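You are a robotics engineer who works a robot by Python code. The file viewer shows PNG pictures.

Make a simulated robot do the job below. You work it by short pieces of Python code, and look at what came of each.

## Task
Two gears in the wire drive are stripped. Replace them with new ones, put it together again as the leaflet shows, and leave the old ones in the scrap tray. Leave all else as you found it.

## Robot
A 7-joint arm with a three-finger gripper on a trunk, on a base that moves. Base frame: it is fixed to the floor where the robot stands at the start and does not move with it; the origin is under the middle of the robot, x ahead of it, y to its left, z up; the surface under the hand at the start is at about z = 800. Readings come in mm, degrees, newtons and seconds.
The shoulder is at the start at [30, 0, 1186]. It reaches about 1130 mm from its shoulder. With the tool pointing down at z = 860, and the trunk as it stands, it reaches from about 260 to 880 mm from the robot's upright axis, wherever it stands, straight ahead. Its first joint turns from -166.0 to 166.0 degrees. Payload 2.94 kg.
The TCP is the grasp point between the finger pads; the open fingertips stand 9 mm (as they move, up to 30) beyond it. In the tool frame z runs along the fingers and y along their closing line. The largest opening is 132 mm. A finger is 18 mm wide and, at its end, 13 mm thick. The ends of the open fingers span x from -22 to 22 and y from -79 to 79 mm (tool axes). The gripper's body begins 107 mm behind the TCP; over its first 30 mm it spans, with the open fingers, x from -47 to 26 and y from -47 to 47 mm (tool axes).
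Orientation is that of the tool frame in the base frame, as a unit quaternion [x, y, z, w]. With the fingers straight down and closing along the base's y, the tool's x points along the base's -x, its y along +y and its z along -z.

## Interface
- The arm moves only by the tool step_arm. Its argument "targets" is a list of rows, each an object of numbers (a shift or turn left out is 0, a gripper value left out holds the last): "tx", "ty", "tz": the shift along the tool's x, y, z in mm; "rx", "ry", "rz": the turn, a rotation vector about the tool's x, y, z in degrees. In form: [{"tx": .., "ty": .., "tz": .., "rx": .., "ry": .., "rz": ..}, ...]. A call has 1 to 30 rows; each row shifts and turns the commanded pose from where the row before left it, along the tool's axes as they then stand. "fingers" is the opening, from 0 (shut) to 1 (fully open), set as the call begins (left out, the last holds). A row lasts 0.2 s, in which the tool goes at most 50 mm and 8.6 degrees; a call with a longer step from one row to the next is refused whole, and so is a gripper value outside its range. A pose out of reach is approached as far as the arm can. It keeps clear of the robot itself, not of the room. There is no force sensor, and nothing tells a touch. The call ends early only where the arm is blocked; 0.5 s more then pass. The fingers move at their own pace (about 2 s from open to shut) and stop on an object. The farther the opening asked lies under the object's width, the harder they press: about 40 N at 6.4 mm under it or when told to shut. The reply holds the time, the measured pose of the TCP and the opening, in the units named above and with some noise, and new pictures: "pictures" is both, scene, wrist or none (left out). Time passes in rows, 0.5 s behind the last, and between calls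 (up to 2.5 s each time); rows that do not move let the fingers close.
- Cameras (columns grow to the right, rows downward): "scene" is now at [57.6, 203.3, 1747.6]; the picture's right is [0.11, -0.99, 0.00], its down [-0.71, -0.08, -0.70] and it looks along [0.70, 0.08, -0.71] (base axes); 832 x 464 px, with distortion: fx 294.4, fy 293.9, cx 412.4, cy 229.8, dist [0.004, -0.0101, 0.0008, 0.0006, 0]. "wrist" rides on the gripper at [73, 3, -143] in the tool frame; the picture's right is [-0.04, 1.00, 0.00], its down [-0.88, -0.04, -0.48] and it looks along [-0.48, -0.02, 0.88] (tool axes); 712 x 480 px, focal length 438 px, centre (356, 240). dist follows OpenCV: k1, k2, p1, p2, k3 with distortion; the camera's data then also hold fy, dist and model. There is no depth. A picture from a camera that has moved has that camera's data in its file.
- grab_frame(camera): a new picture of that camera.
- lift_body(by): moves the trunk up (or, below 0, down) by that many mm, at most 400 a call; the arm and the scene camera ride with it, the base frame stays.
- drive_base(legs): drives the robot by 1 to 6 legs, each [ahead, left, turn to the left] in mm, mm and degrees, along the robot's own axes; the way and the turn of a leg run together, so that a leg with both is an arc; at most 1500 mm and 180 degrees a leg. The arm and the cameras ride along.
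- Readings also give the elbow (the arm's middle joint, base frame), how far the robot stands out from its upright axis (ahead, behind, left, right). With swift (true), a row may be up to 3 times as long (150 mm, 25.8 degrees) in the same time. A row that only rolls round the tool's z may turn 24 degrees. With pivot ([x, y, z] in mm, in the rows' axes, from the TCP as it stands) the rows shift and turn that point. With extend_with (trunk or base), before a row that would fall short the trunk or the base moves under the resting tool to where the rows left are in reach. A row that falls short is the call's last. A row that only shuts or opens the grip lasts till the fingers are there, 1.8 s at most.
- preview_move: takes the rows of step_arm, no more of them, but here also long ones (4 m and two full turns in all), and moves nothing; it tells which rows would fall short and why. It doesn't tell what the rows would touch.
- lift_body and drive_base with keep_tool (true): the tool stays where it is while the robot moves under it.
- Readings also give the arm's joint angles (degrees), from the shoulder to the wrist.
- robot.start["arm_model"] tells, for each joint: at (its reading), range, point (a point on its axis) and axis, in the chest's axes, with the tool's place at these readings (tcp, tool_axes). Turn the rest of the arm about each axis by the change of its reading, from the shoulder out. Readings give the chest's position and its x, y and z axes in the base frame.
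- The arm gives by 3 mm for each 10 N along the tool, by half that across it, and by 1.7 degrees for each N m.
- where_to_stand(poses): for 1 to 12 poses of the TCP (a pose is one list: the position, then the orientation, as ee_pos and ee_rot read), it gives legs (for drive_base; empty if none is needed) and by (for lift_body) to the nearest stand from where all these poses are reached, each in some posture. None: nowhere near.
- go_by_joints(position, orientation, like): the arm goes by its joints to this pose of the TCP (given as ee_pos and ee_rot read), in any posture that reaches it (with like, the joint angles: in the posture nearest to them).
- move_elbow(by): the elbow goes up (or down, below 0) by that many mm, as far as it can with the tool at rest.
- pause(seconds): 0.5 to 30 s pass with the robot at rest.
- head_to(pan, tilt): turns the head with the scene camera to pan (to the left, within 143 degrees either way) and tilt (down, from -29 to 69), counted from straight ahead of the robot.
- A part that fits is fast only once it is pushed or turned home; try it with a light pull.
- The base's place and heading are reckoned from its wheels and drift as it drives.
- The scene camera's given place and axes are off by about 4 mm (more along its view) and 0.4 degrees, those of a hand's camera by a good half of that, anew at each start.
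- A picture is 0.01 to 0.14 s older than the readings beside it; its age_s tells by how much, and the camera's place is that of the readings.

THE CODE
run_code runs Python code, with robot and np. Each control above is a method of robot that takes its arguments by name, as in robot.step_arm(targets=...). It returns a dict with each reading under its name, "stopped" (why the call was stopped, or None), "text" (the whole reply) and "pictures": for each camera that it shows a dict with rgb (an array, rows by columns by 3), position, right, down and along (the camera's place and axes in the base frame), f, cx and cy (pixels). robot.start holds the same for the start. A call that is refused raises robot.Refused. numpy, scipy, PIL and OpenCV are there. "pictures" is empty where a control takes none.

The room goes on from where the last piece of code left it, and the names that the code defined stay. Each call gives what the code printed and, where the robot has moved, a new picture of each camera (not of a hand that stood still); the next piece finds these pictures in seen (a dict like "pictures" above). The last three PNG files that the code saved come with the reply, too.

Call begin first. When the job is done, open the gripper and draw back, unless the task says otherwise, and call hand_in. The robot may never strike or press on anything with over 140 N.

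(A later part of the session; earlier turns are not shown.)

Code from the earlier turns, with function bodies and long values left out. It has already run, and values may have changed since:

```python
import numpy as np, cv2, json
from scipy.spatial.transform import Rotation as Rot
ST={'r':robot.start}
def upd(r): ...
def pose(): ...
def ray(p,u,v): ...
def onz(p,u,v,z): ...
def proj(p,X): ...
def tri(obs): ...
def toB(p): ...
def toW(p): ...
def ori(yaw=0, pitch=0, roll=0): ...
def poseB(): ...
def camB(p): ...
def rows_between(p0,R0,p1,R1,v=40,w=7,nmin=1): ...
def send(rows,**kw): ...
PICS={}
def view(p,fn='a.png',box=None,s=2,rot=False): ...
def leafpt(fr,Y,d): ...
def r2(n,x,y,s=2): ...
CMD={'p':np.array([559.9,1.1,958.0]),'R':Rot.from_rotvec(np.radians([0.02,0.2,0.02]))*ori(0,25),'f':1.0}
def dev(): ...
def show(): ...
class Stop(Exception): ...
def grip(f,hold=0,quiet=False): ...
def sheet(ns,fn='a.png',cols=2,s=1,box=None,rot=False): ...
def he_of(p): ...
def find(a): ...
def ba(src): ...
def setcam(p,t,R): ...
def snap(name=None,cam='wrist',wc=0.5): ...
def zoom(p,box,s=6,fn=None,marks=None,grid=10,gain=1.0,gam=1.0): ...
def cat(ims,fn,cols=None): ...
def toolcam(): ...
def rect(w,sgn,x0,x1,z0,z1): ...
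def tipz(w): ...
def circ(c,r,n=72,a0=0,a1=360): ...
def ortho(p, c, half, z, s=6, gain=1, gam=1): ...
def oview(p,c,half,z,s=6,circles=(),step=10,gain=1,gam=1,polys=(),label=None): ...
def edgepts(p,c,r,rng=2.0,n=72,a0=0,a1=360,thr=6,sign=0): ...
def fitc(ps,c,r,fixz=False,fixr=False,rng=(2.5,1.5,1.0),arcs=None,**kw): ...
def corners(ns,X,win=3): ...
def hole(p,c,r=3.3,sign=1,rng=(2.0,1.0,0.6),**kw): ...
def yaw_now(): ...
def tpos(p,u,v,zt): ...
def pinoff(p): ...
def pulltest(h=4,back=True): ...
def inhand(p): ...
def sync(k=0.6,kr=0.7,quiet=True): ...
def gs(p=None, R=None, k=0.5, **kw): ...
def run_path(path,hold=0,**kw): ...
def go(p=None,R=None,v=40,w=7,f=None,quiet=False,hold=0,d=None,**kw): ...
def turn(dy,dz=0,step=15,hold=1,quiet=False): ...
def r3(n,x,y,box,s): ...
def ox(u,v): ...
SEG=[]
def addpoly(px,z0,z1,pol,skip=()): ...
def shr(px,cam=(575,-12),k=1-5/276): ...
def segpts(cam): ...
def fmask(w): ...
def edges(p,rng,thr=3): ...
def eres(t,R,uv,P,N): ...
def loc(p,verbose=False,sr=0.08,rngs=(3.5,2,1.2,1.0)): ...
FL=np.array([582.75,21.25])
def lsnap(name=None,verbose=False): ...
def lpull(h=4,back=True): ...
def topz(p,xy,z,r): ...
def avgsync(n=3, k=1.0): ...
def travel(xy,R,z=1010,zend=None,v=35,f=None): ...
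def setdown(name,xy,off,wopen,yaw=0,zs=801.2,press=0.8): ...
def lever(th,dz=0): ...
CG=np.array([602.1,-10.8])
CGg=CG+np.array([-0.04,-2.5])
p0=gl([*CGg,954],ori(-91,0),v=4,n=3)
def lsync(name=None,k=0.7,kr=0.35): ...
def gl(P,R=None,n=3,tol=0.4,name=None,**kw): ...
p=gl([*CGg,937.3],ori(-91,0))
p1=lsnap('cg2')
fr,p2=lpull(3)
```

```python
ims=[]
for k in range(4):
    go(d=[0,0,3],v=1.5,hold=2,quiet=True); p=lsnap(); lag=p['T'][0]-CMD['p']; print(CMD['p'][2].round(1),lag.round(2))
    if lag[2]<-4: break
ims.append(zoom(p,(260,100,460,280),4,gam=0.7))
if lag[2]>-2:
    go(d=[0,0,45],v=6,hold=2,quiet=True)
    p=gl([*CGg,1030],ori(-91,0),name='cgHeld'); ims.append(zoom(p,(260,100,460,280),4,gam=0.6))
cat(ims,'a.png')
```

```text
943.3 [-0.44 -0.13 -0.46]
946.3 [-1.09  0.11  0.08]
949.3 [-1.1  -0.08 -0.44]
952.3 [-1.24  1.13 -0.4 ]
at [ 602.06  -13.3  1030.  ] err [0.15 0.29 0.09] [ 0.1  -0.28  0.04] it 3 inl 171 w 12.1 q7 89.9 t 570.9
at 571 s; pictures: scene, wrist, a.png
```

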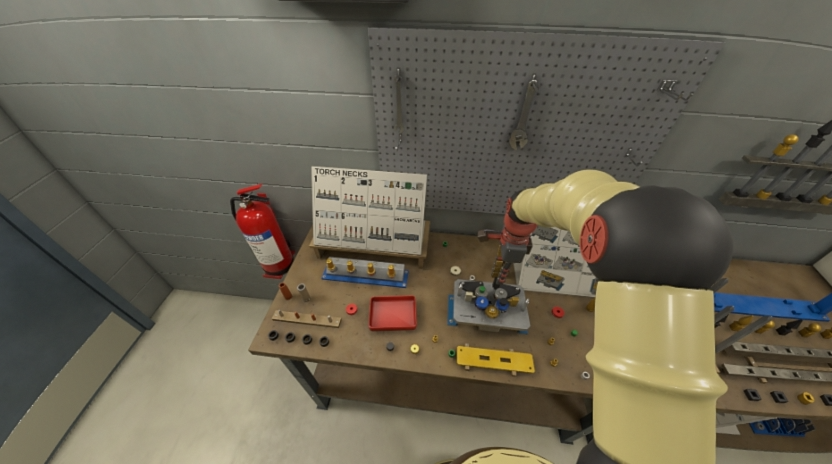

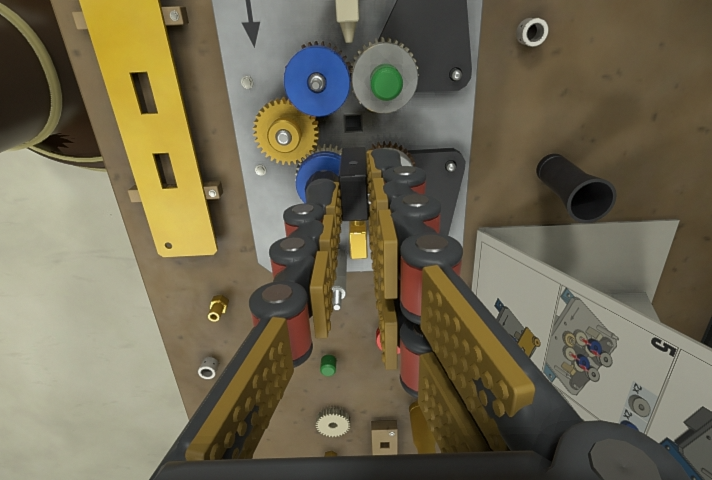

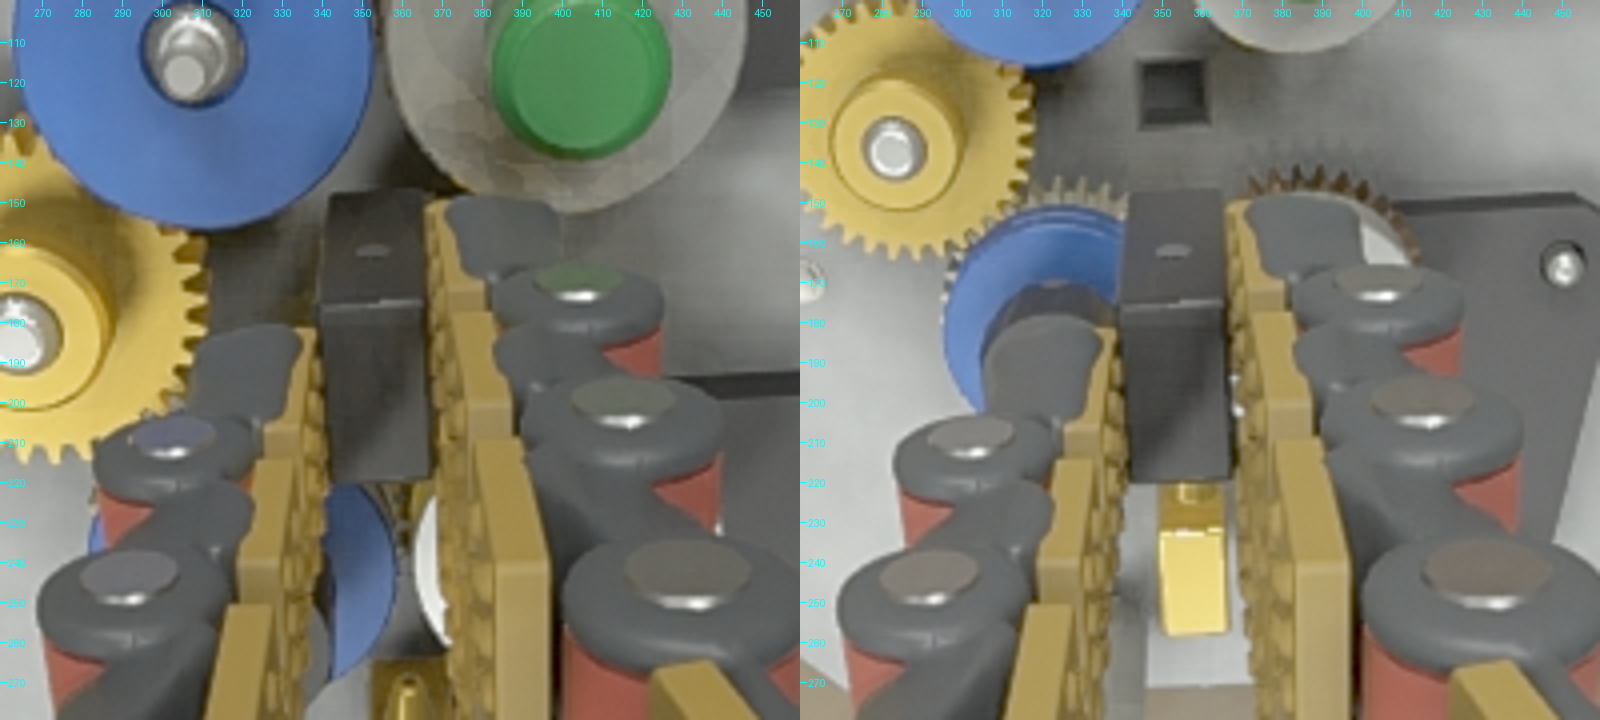

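```python
travel((614.5,-487),ori(-91,0),z=1030)
go([614.5,-487,975],hold=4,quiet=True); print(avgsync(3))
go([614.5,-487,960],hold=4,quiet=True); snap('sp1')
go([614.5,-530,940],hold=4,quiet=True); snap('sp2')
go([575,-487,930],hold=4,quiet=True); snap('sp3')
go([614.5,-487,930],hold=4,quiet=True); snap('sp4')
cat([oview(PICS[n],(614,-470),(30,90),814,7,label=n) for n in ('sp1','sp2','sp3')],'a.png',1)
```

```text
[0.99 2.06 0.48]
at 585 s; pictures: scene, wrist, a.png
```

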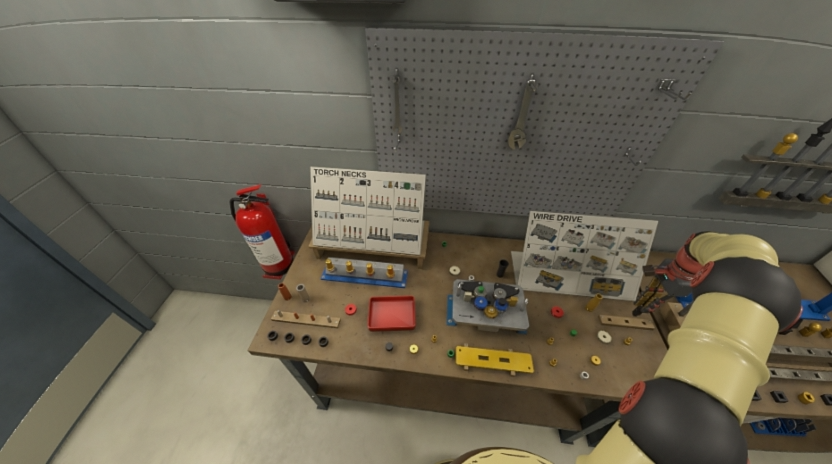

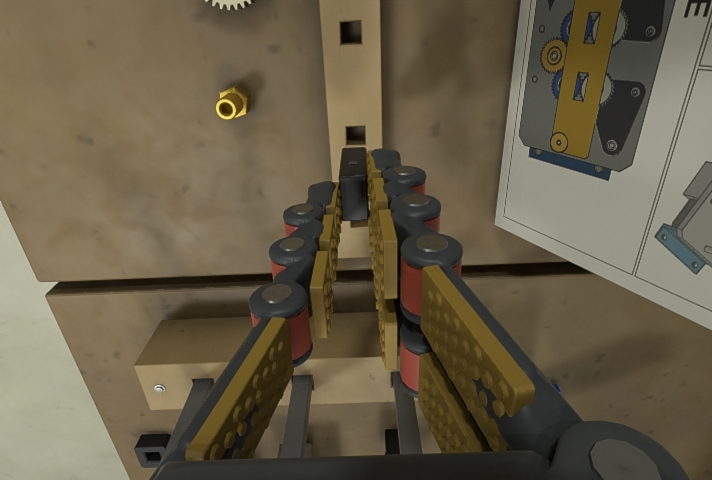

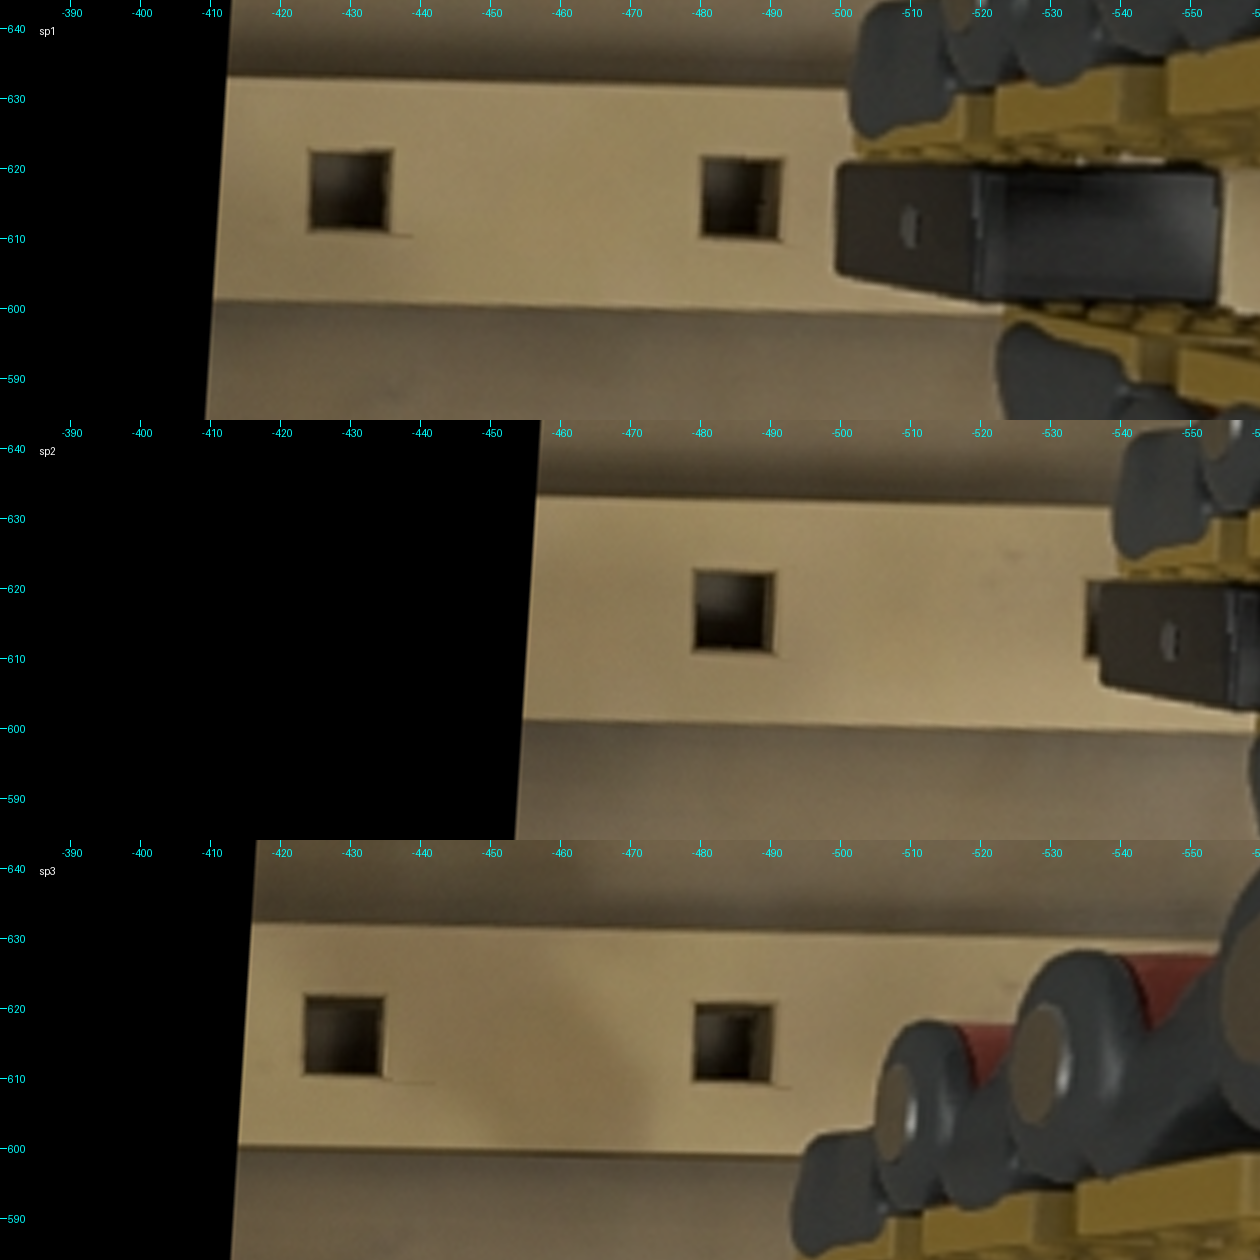

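```python
SEG_DRIVE=SEG
def mkseg(P,z,pol,skip=()):
    P=[np.array(q,float) for q in P]; c=np.mean(P,0); out=[]
    for i in range(len(P)):
        if i in skip: continue
        a,b=P[i],P[(i+1)%len(P)]; t=(b-a)/np.linalg.norm(b-a); n=np.array([t[1],-t[0]])
        if n@((a+b)/2-c)<0: n=-n
        out.append(dict(a=a,b=b,n=n,z0=z,z1=z,pol=pol,off=np.zeros(2)))
    return out
Rm=Rot.from_euler('z',-1,degrees=True).as_matrix()[:2,:2]
H2=np.array([615.7,-485.5])
def sq(c,hx,hy): return [c+Rm@np.array(q) for q in((hx,hy),(hx,-hy),(-hx,-hy),(-hx,hy))]
SEG_STRIP=mkseg(sq(H2+Rm@[0,56],5.85,5.85),814,1)*4+mkseg(sq(H2,5.85,5.85),814,1)*2+mkseg(sq(H2+Rm@[0,35],16,45),814,-1,skip=(1,3))
SEG=SEG_STRIP
for n in('sp1','sp2','sp3','sp4'): loc(PICS[n],True)
tg=H2+[0.05,-2.5]
p=gl([*tg,915],ori(-91,0),v=6)
p=gl([*tg,888],ori(-91,0),v=4,tol=0.3,n=4)
oview(p,(614,-470),(30,70),814,7,polys=[np.array(sq(H2,5.85,5.85)*2),np.array(sq(H2+Rm@[0,56],5.85,5.85)*2)]).save('a.png')
```

```text
loc [0.   0.55 1.47 0.01 0.   0.03] inl 160 / 160 med 0.09 sd [0.21 0.22 0.58]
loc [-0.93 -0.51  1.24 -0.    0.01  0.  ] inl 61 / 61 med 0.09 sd [0.2  0.23 0.99]
loc [ 0.28 -0.24  2.37  0.01 -0.01  0.01] inl 155 / 155 med 0.1 sd [0.19 0.2  0.53]
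loc [ 0.19 -1.22  0.89 -0.   -0.   -0.02] inl 144 / 150 med 0.11 sd [0.17 0.19 0.56]
at [ 615.75 -488.    915.  ] err [ 1.37 -0.36  0.53] [-0.42  0.42  0.1 ] it 3 inl 134 w 12.1 q7 51.8 t 587.9
at [ 615.75 -488.    888.  ] err [0.11 0.01 0.39] [-0.12  0.21  0.06] it 4 inl 115 w 12.1 q7 51.4 t 592.8
at 593 s; pictures: scene, wrist, a.png
```

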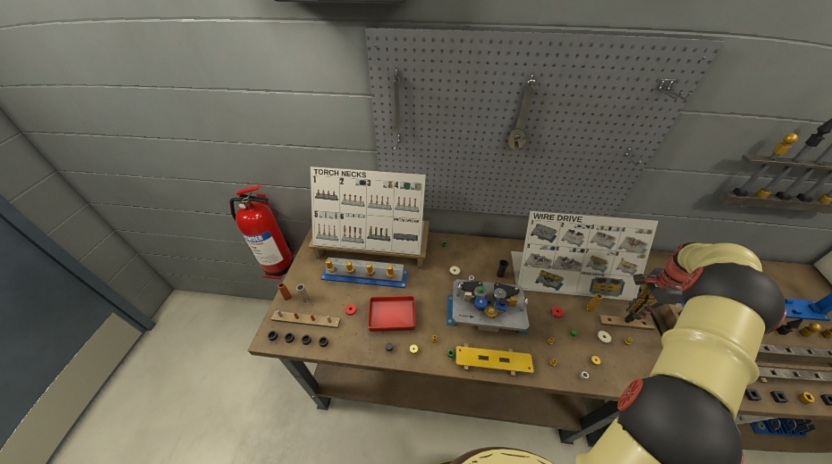

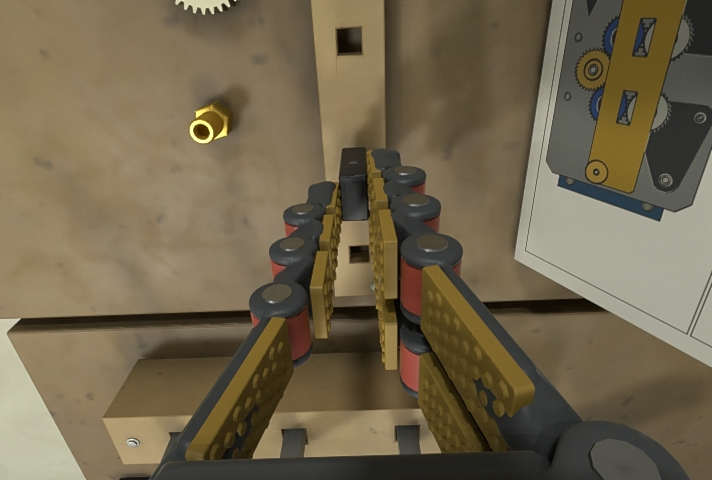

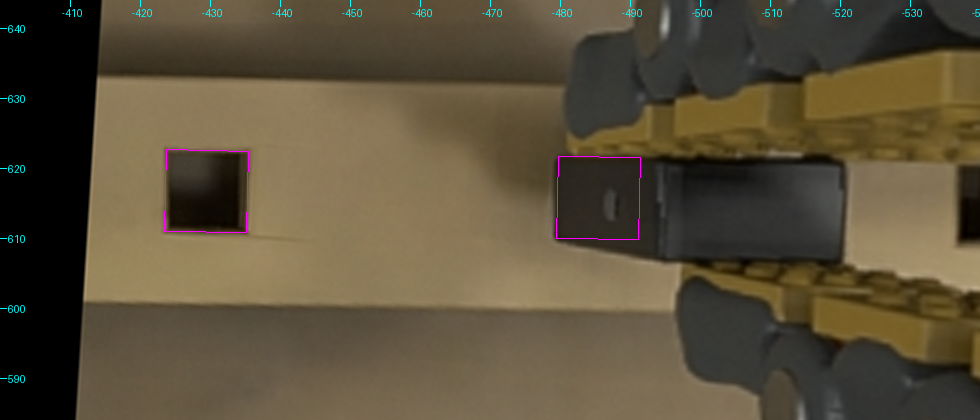

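```python
def descend(zto,step=2,maxlag=2.2,v=1.0):
    out=None
    while CMD['p'][2]>zto+0.05:
        go(d=[0,0,-min(step,CMD['p'][2]-zto)],v=v,hold=1,quiet=True); p=lsnap(); lag=p['T'][0]-CMD['p']
        print(' z cmd %.1f true %.2f lag'%(CMD['p'][2],p['T'][0][2]),lag.round(2),'rd %.1f'%(p['meas'][2]-CMD['p'][2]))
        if lag[2]>maxlag: break
    return p
p=descend(871)
zoom(p,(260,100,460,280),4,'a.png',gam=0.6)
```

```text
z cmd 886.0 true 887.07 lag [-0.63 -1.25  1.08] rd -0.7
 z cmd 884.0 true 884.32 lag [ 0.65 -0.76  0.33] rd -1.5
 z cmd 882.0 true 882.78 lag [ 0.78 -0.3   0.79] rd -1.3
 z cmd 880.0 true 880.71 lag [0.64 0.18 0.73] rd -2.2
 z cmd 878.0 true 878.53 lag [-0.24 -0.78  0.54] rd -1.7
 z cmd 876.0 true 877.51 lag [-0.3  -0.75  1.52] rd -0.8
 z cmd 874.0 true 877.62 lag [-0.14 -0.77  3.64] rd 1.2
at 598 s; pictures: scene, wrist, a.png
```

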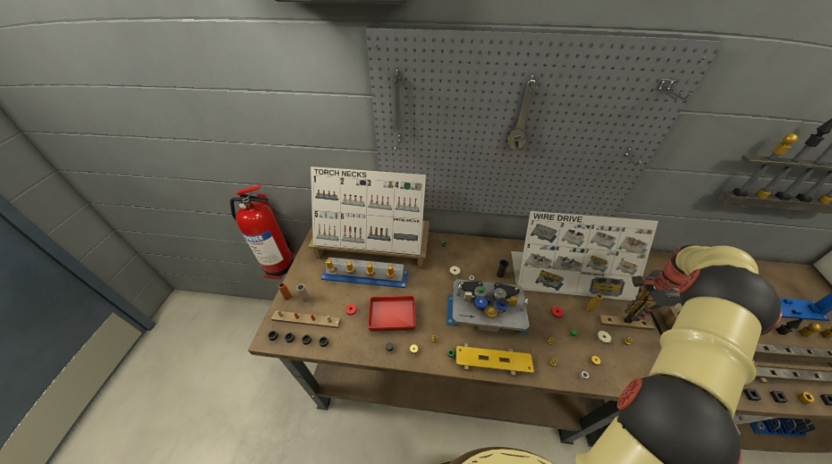

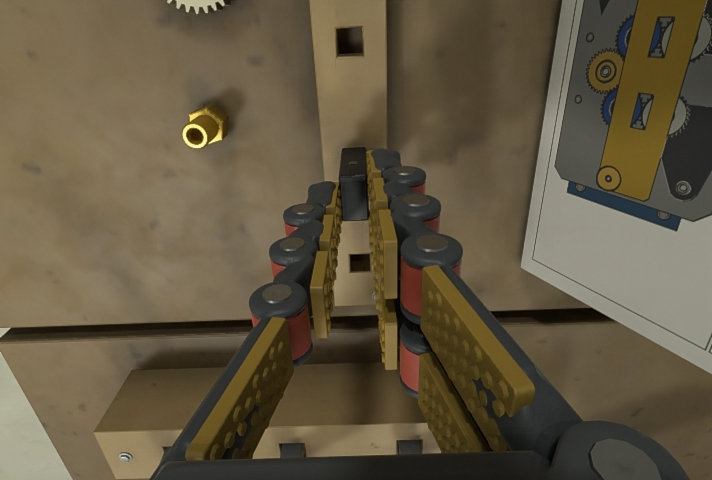

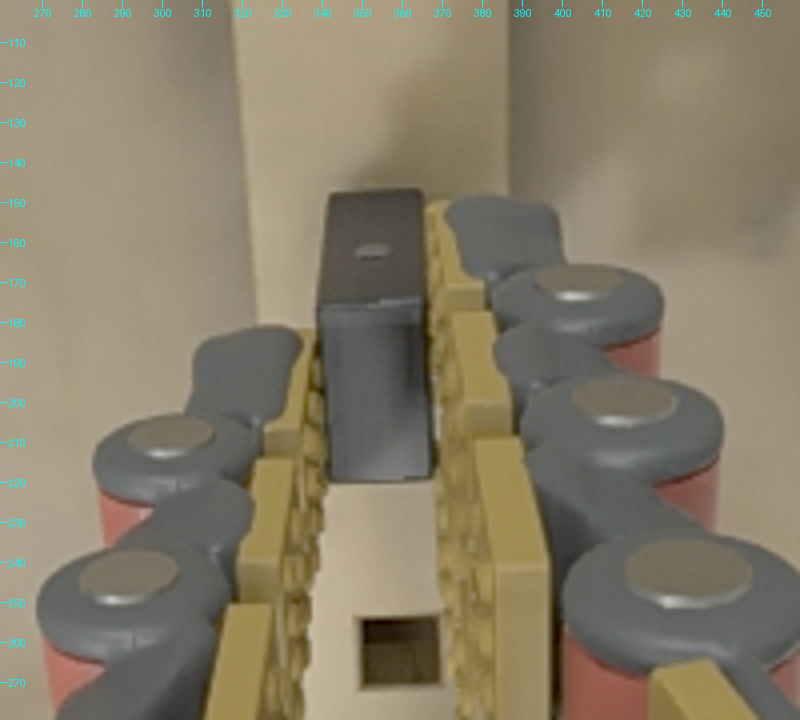

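```python
go([*CMD['p'][:2],876.5],hold=1,quiet=True)
pS=lsnap('cgParked'); print(pS['T'][0])
grip(22,hold=1)
a=lsnap()
go(d=[0,0,40],v=6,hold=2); b=lsnap('cgParked2')
cat([zoom(x,(260,100,460,280),4,gam=0.6) for x in (a,b)],'a.png')
SEG=SEG_DRIVE
travel(FL,ori(28,0),z=1010,f=47)
p=gl([*FL,975],ori(28,0),name='fl0')
```

```text
[ 615.73 -488.66  877.97]
t 599.8 cmd [ 615.8 -488.   876.5] [-91.   0.   0.] dev [-1.1 -0.7 -1.5] [ 0.2 -0.2  0.2] w 21.8 q [39.4, 49.9, 22.0, 54.6, 0.3, 53.1, 51.0] trunk -254.0
t 601.7 cmd [ 615.7 -488.   916.5] [-91.   0.   0.] dev [-0.3  0.3 -1.2] [ 0.2 -0.2  0.2] w 21.8 q [39.4, 47.0, 21.2, 55.6, 0.3, 55.7, 51.1] trunk -254.0
at [582.75  21.25 975.  ] err [-0.34  0.02 -0.24] [-0.34  0.16  0.19] it 2 inl 215 w 47.0 q7 -25.1 t 610.0
at 610 s; pictures: scene, wrist, a.png
```

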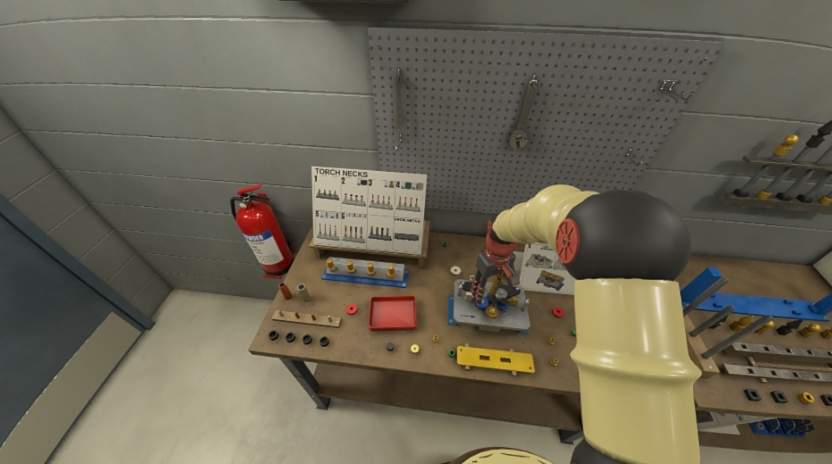

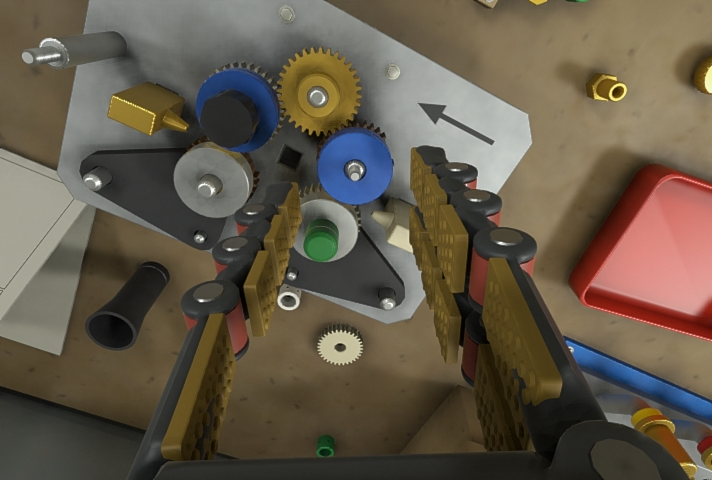

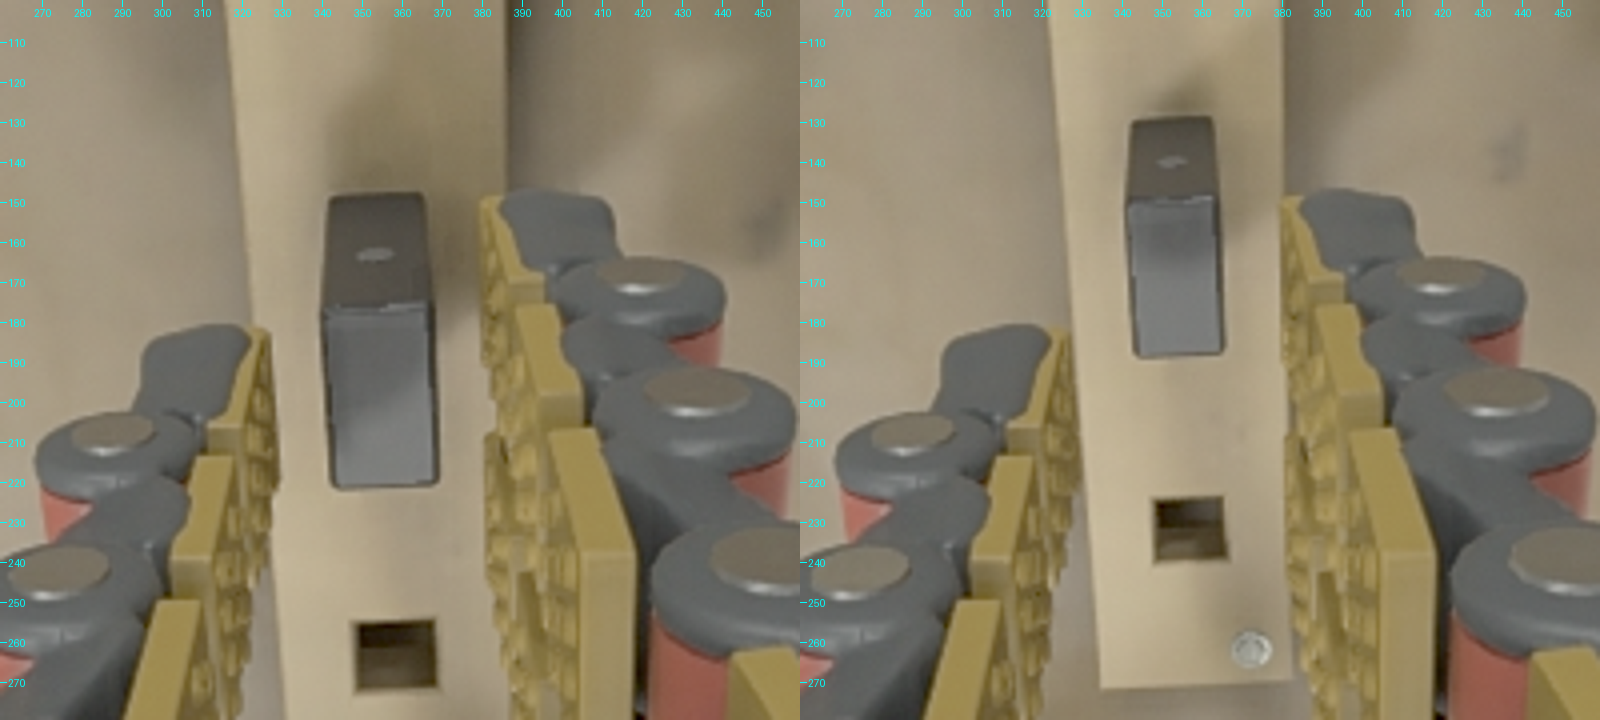

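```python
p0=gl([*FL,948],ori(28,0),v=8)
go([*FL,936],v=3,hold=1,quiet=True)
p1=gl([*FL,927],ori(28,0),v=3,n=2)
grip(33,hold=3)
p2=lsnap('blue1'); print(p2['T'][0])
fr,p3=lpull(4)
cat([zoom(x,(250,100,470,280),3,gam=0.7) for x in (p0,p1,p2,p3)],'a.png',2)
```

```text
at [582.75  21.25 948.  ] err [-0.32  0.53  0.77] [ 0.06 -0.2   0.23] it 3 inl 210 w 47.0 q7 -25.6 t 613.6
at [582.75  21.25 927.  ] err [-0.1  -0.7  -0.27] [ 0.08 -0.19  0.2 ] it 2 inl 190 w 47.0 q7 -25.8 t 617.8
t 619.4 cmd [582.7  21.2 927. ] [28. -0. -0.] dev [-0.5 -0.4 -0.6] [ 0.  -0.   0.1] w 37.6 q [-2.8, 16.6, 36.2, 90.3, 0.0, 36.6, -25.6] trunk -254.0
[582.84  20.47 926.23]
pull 4 rose 4.57
at 620 s; pictures: scene, wrist, a.png
```

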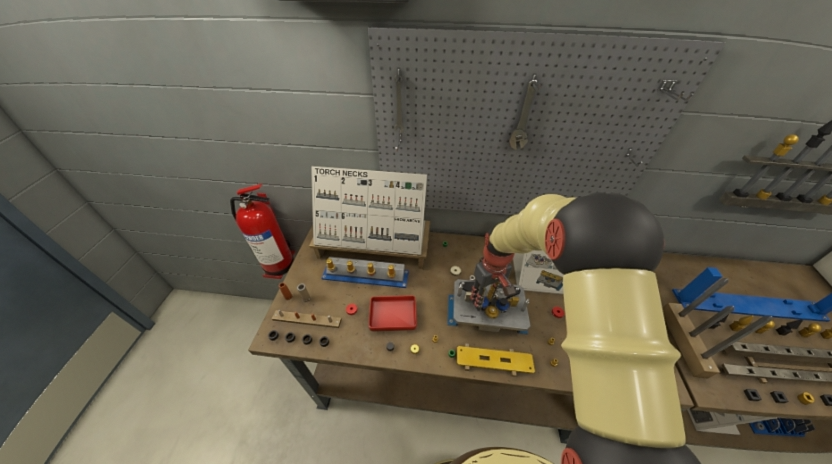

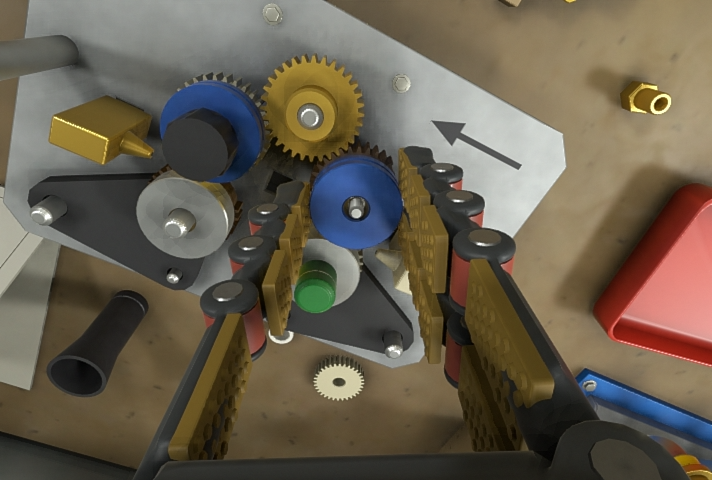

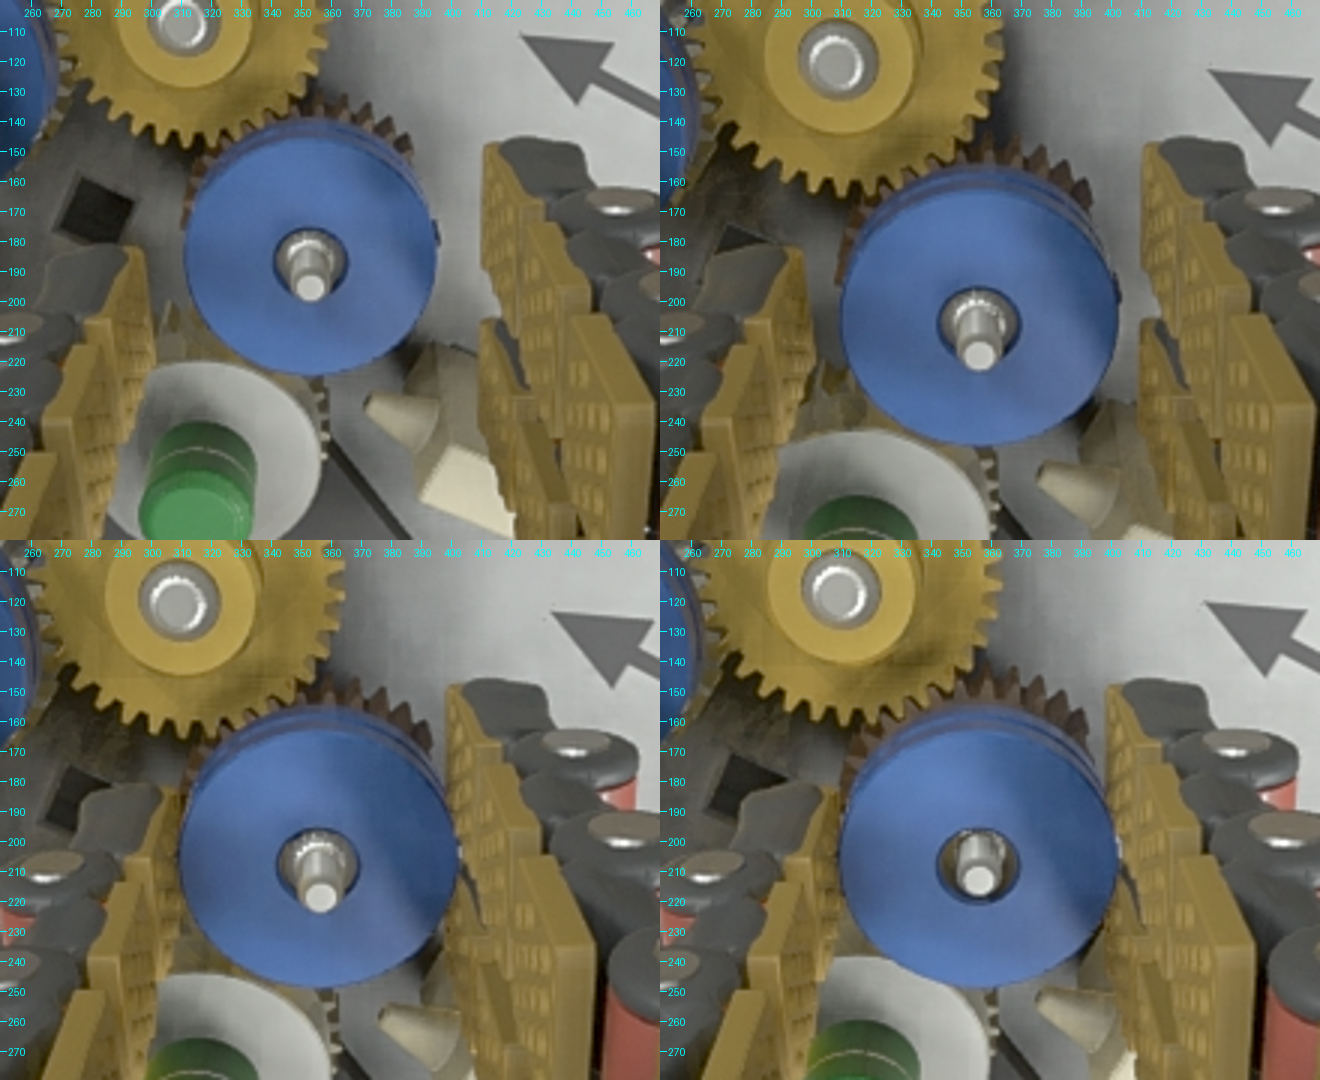

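```python
go(d=[0,0,28],v=3,hold=1,quiet=True)
p=gl([*FL,1000],ori(28,0),v=15,n=1,name='blueHeld'); q=inhand(p)
c=fitc([q],[0,0,-19.3],19.2,fixz=True,rng=(1.5,1.0,0.7)); print(c)
zoom(p,(280,90,440,260),6,'b.png',gam=0.7,marks=[proj(q,circ(c[0],c[1])),(proj(q,circ(c[0]-[0,0,12],c[1])),(0,255,0))])
setdown('blue',(445,390),31.3,50,zs=801.2,press=0.8)
```

```text
at [ 582.75   21.25 1000.  ] err [ 0.51  0.34 -0.13] [-0.14  0.02 -0.22] it 1 inl 207 w 37.6 q7 -25.0 t 624.8
(array([  0.32,   0.47, -19.3 ]), 19.16, 63, 0.09)
sync [ 0.5  0.8 -1.3]
t 635.2 cmd [445.  390.  831.7] [-0.  0. -0.] dev [-1.8 -0.5  1. ] [-0.2 -0.2 -0.1] w 37.6 q [-43.9, 26.9, 38.6, 84.2, -0.1, 29.9, 43.8] trunk -254.0
at 638 s; pictures: scene, wrist, b.png, a.png
```

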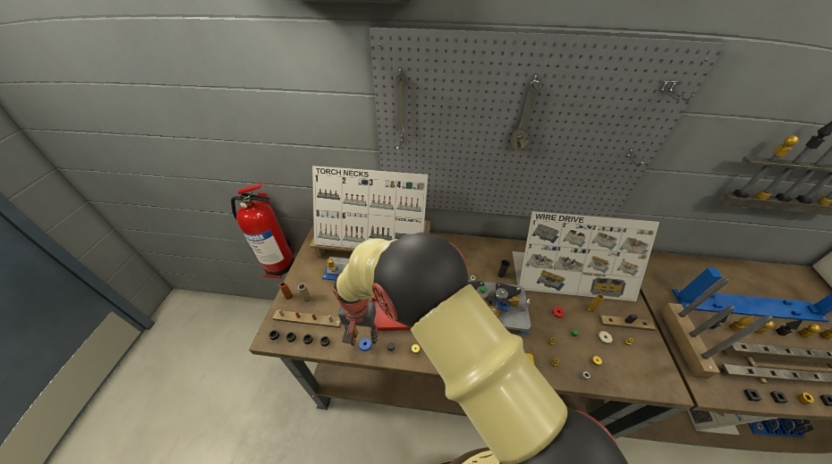

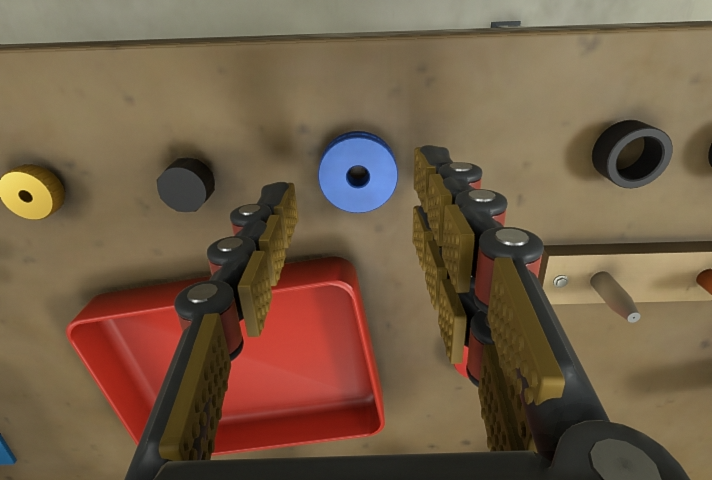

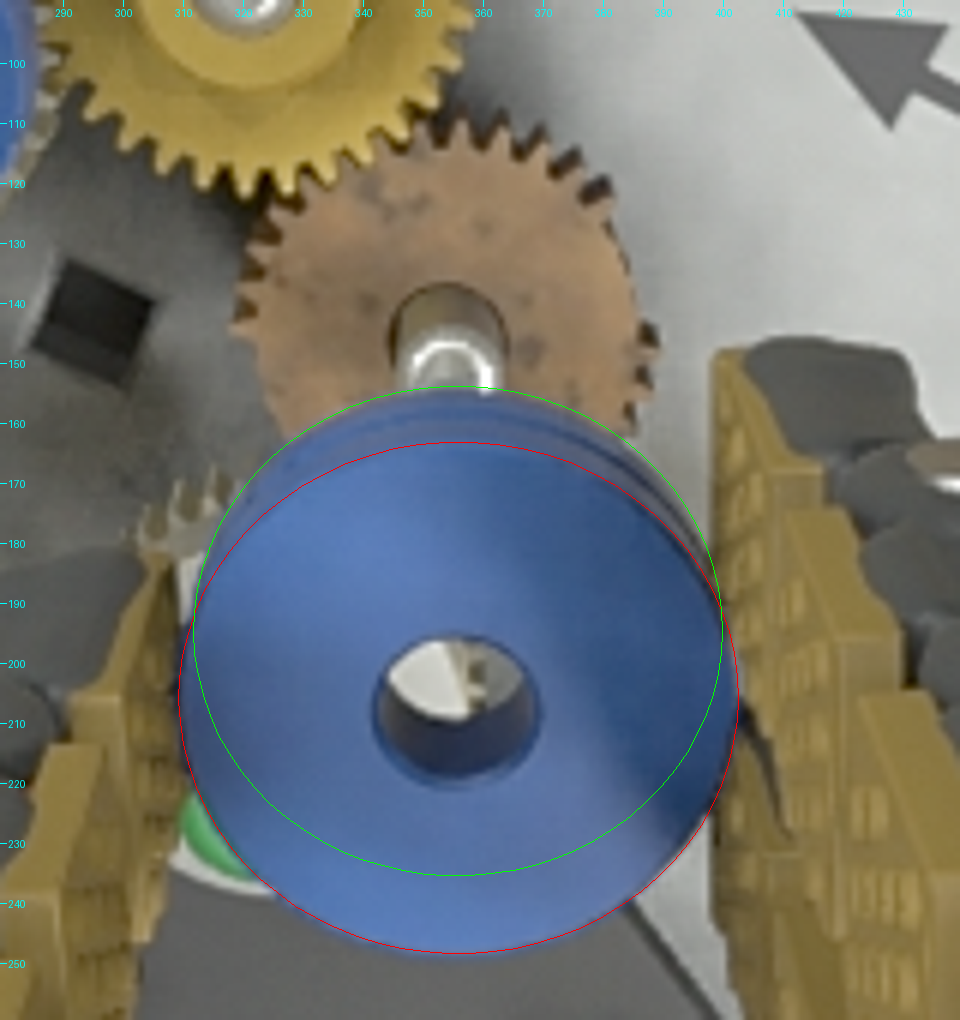

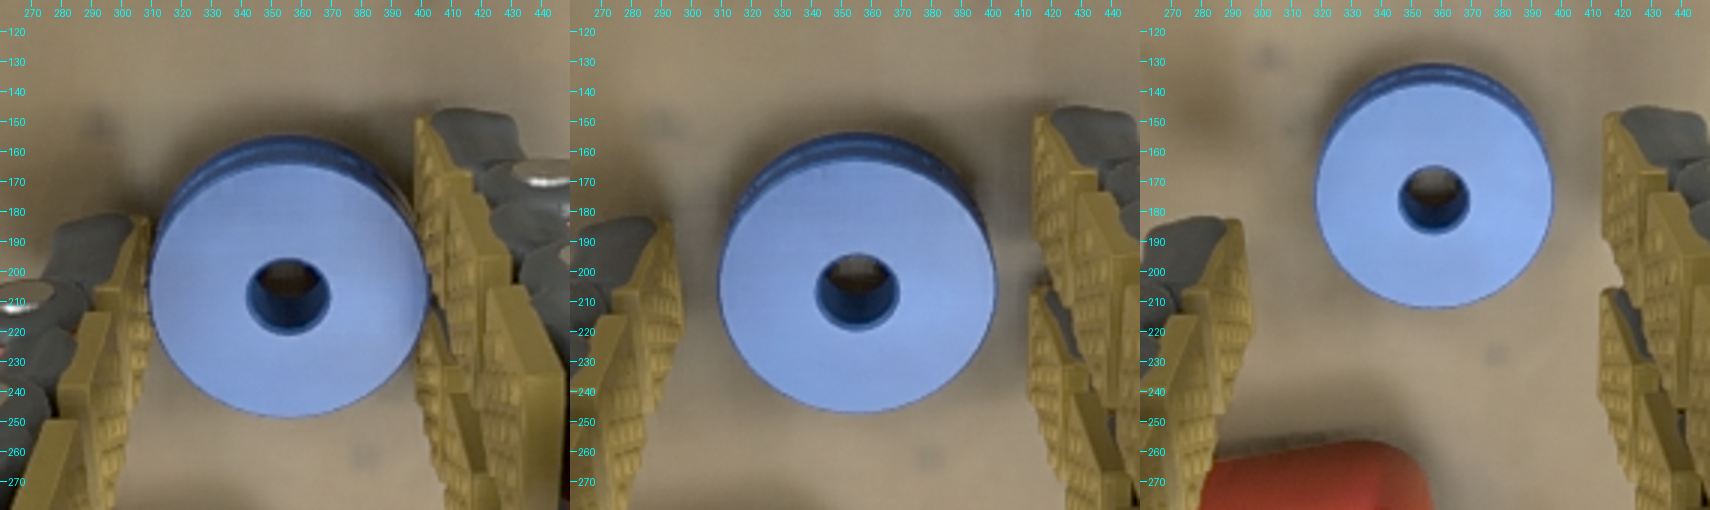

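```python
travel(FL,ori(28,0),f=48)
p0=gl([*FL,950],ori(28,0),v=15,name='oldFL0')
print(fitc([p0],[*FL,895],5.6,fixz=True,rng=(1.0,0.7),arcs=[(120,290)]))
p1=gl([*FL,932],ori(28,0),v=4,name='oldFL1')
p=descend(915,step=6,v=2)
p1=gl([*FL,915],ori(28,0),n=1)
grip(35,hold=3)
p2=lsnap('oldFL2'); print(p2['T'][0])
fr,p3=lpull(4)
cat([zoom(x,(250,100,470,280),3,gam=0.7) for x in (p0,p1,p2,p3)],'a.png',2)
```

```text
at [582.75  21.25 950.  ] err [ 1.28  0.04 -0.03] [ 0.11  0.2  -0.06] it 3 inl 209 w 48.0 q7 -25.5 t 646.5
(array([583.14,  20.91, 895.  ]), 5.93, 34, 0.05)
at [582.75  21.25 932.  ] err [-0.59 -0.42 -0.34] [ 0.07 -0.15 -0.05] it 3 inl 204 w 48.0 q7 -25.4 t 650.3
 z cmd 926.0 true 926.95 lag [-0.14  0.78  0.95] rd 0.0
 z cmd 920.0 true 920.67 lag [0.01 0.18 0.66] rd -0.0
 z cmd 915.0 true 915.14 lag [-1.03 -0.41  0.14] rd -0.6
at [582.75  21.25 915.  ] err [0.23 0.45 0.19] [ 0.08 -0.21 -0.07] it 1 inl 158 w 48.0 q7 -25.3 t 654.7
t 656.1 cmd [582.7  21.3 915. ] [28. -0. -0.] dev [ 0.3  0.3 -0.2] [-0.1 -0.2  0.2] w 38.4 q [-2.9, 17.4, 36.6, 90.1, -0.1, 35.4, -25.5] trunk -254.0
[582.96  21.26 915.45]
pull 4 rose 3.76
at 657 s; pictures: scene, wrist, a.png
```

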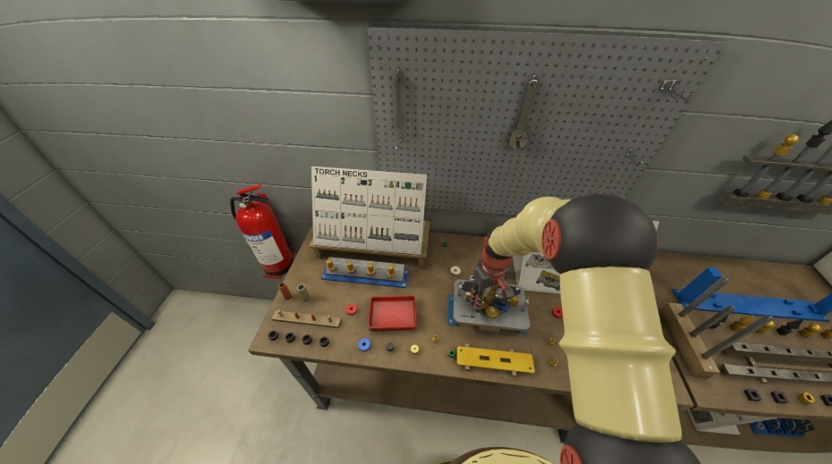

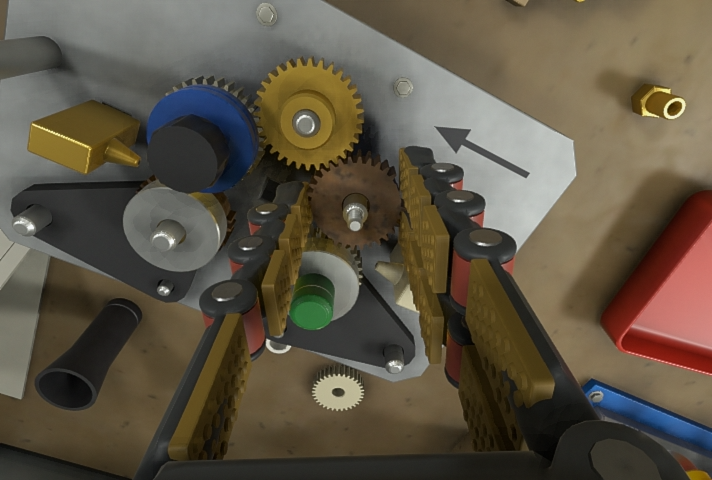

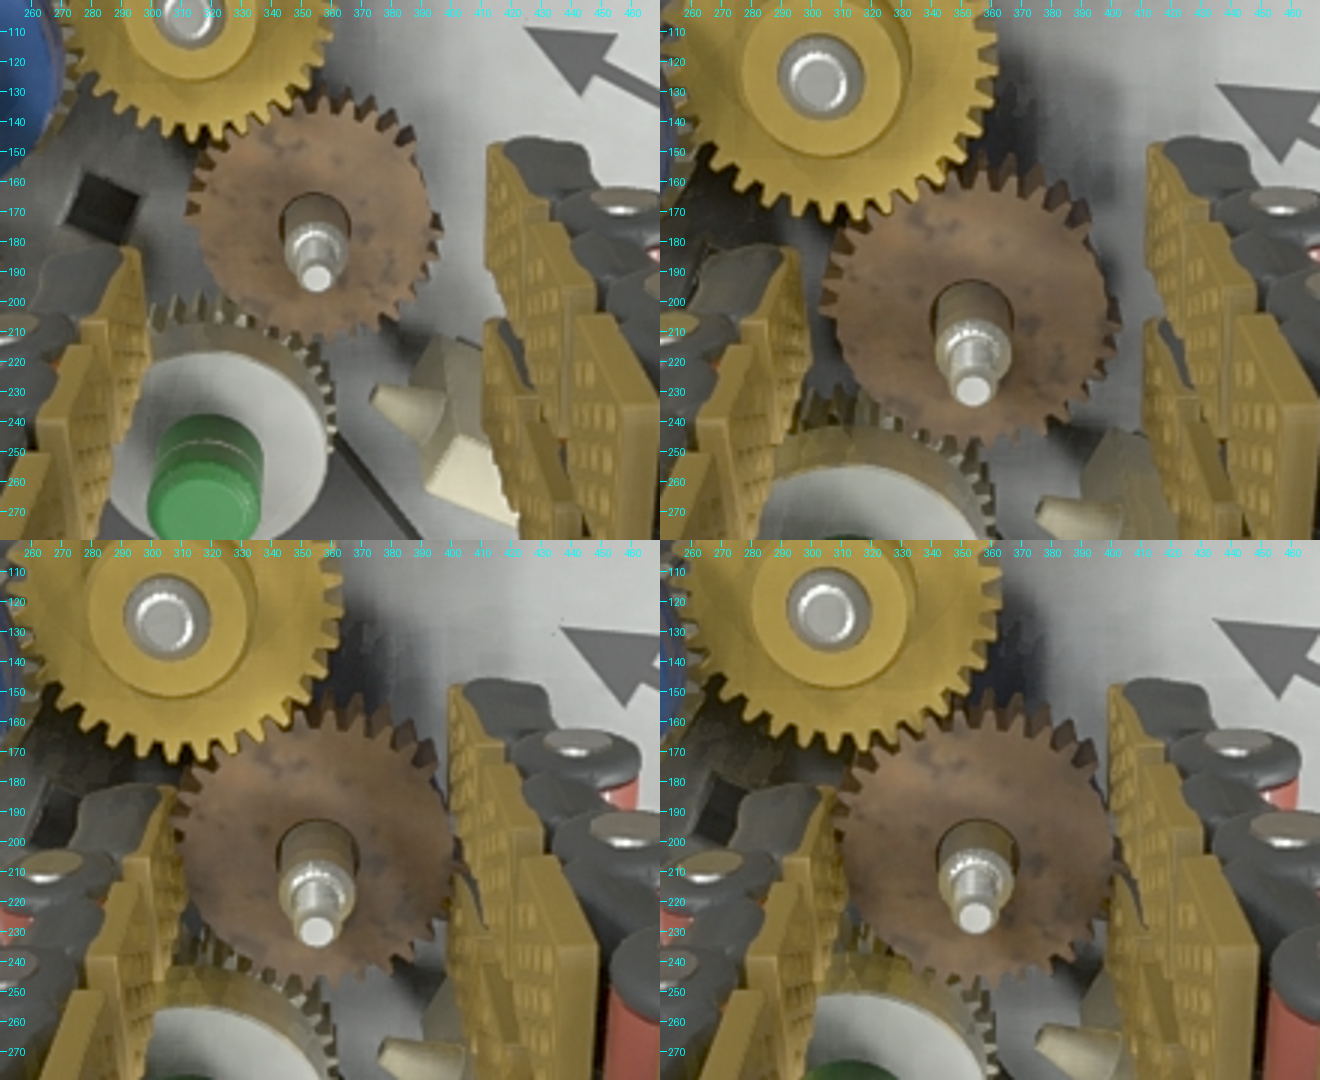

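```python
ims=[]
for k in range(3):
    go(d=[0,0,6],v=2,hold=1,quiet=True); p=lsnap(); print((p['T'][0]-CMD['p']).round(2))
ims.append(zoom(p,(250,100,470,300),3,gam=0.7))
go(d=[0,0,20],v=4,hold=1,quiet=True)
p=gl([*FL,1005],ori(28,0),v=15,n=1,name='oldFLheld'); q=inhand(p)
ims.append(zoom(p,(250,80,470,280),3,gam=0.7,marks=[proj(q,circ([0,0,-20.4],21)),(proj(q,circ([0,0,-32.4],21)),(0,255,0))]))
cat(ims,'a.png')
travel((566,286),ori(97,0),z=1005,zend=900); avgsync(2); p=snap('tray1')
print(tri([(PICS['sL1'],400,191),(PICS['sL2'],309,92)]),tri([(PICS['sL1'],423,324),(PICS['sL2'],345,252)]),tri([(PICS['sL1'],596,159),(PICS['sL2'],565,46)]))
oview(p,(562,316),(80,100),825,4,step=20).save('b.png')
```

```text
[ 0.35  0.07 -1.27]
[ 0.18 -0.12 -1.7 ]
[-1.1  -0.35  0.24]
at [ 582.75   21.25 1005.  ] err [-0.35  0.55 -0.07] [-0.1  -0.03  0.29] it 1 inl 210 w 38.4 q7 -25.4 t 663.4
(array([514.75, 233.  , 820.48]), [0.62, 0.62]) (array([625.63, 248.65, 829.45]), [0.06, 0.06]) (array([495.66, 386.79, 826.03]), [1.23, 1.23])
at 669 s; pictures: scene, wrist, a.png, b.png
```

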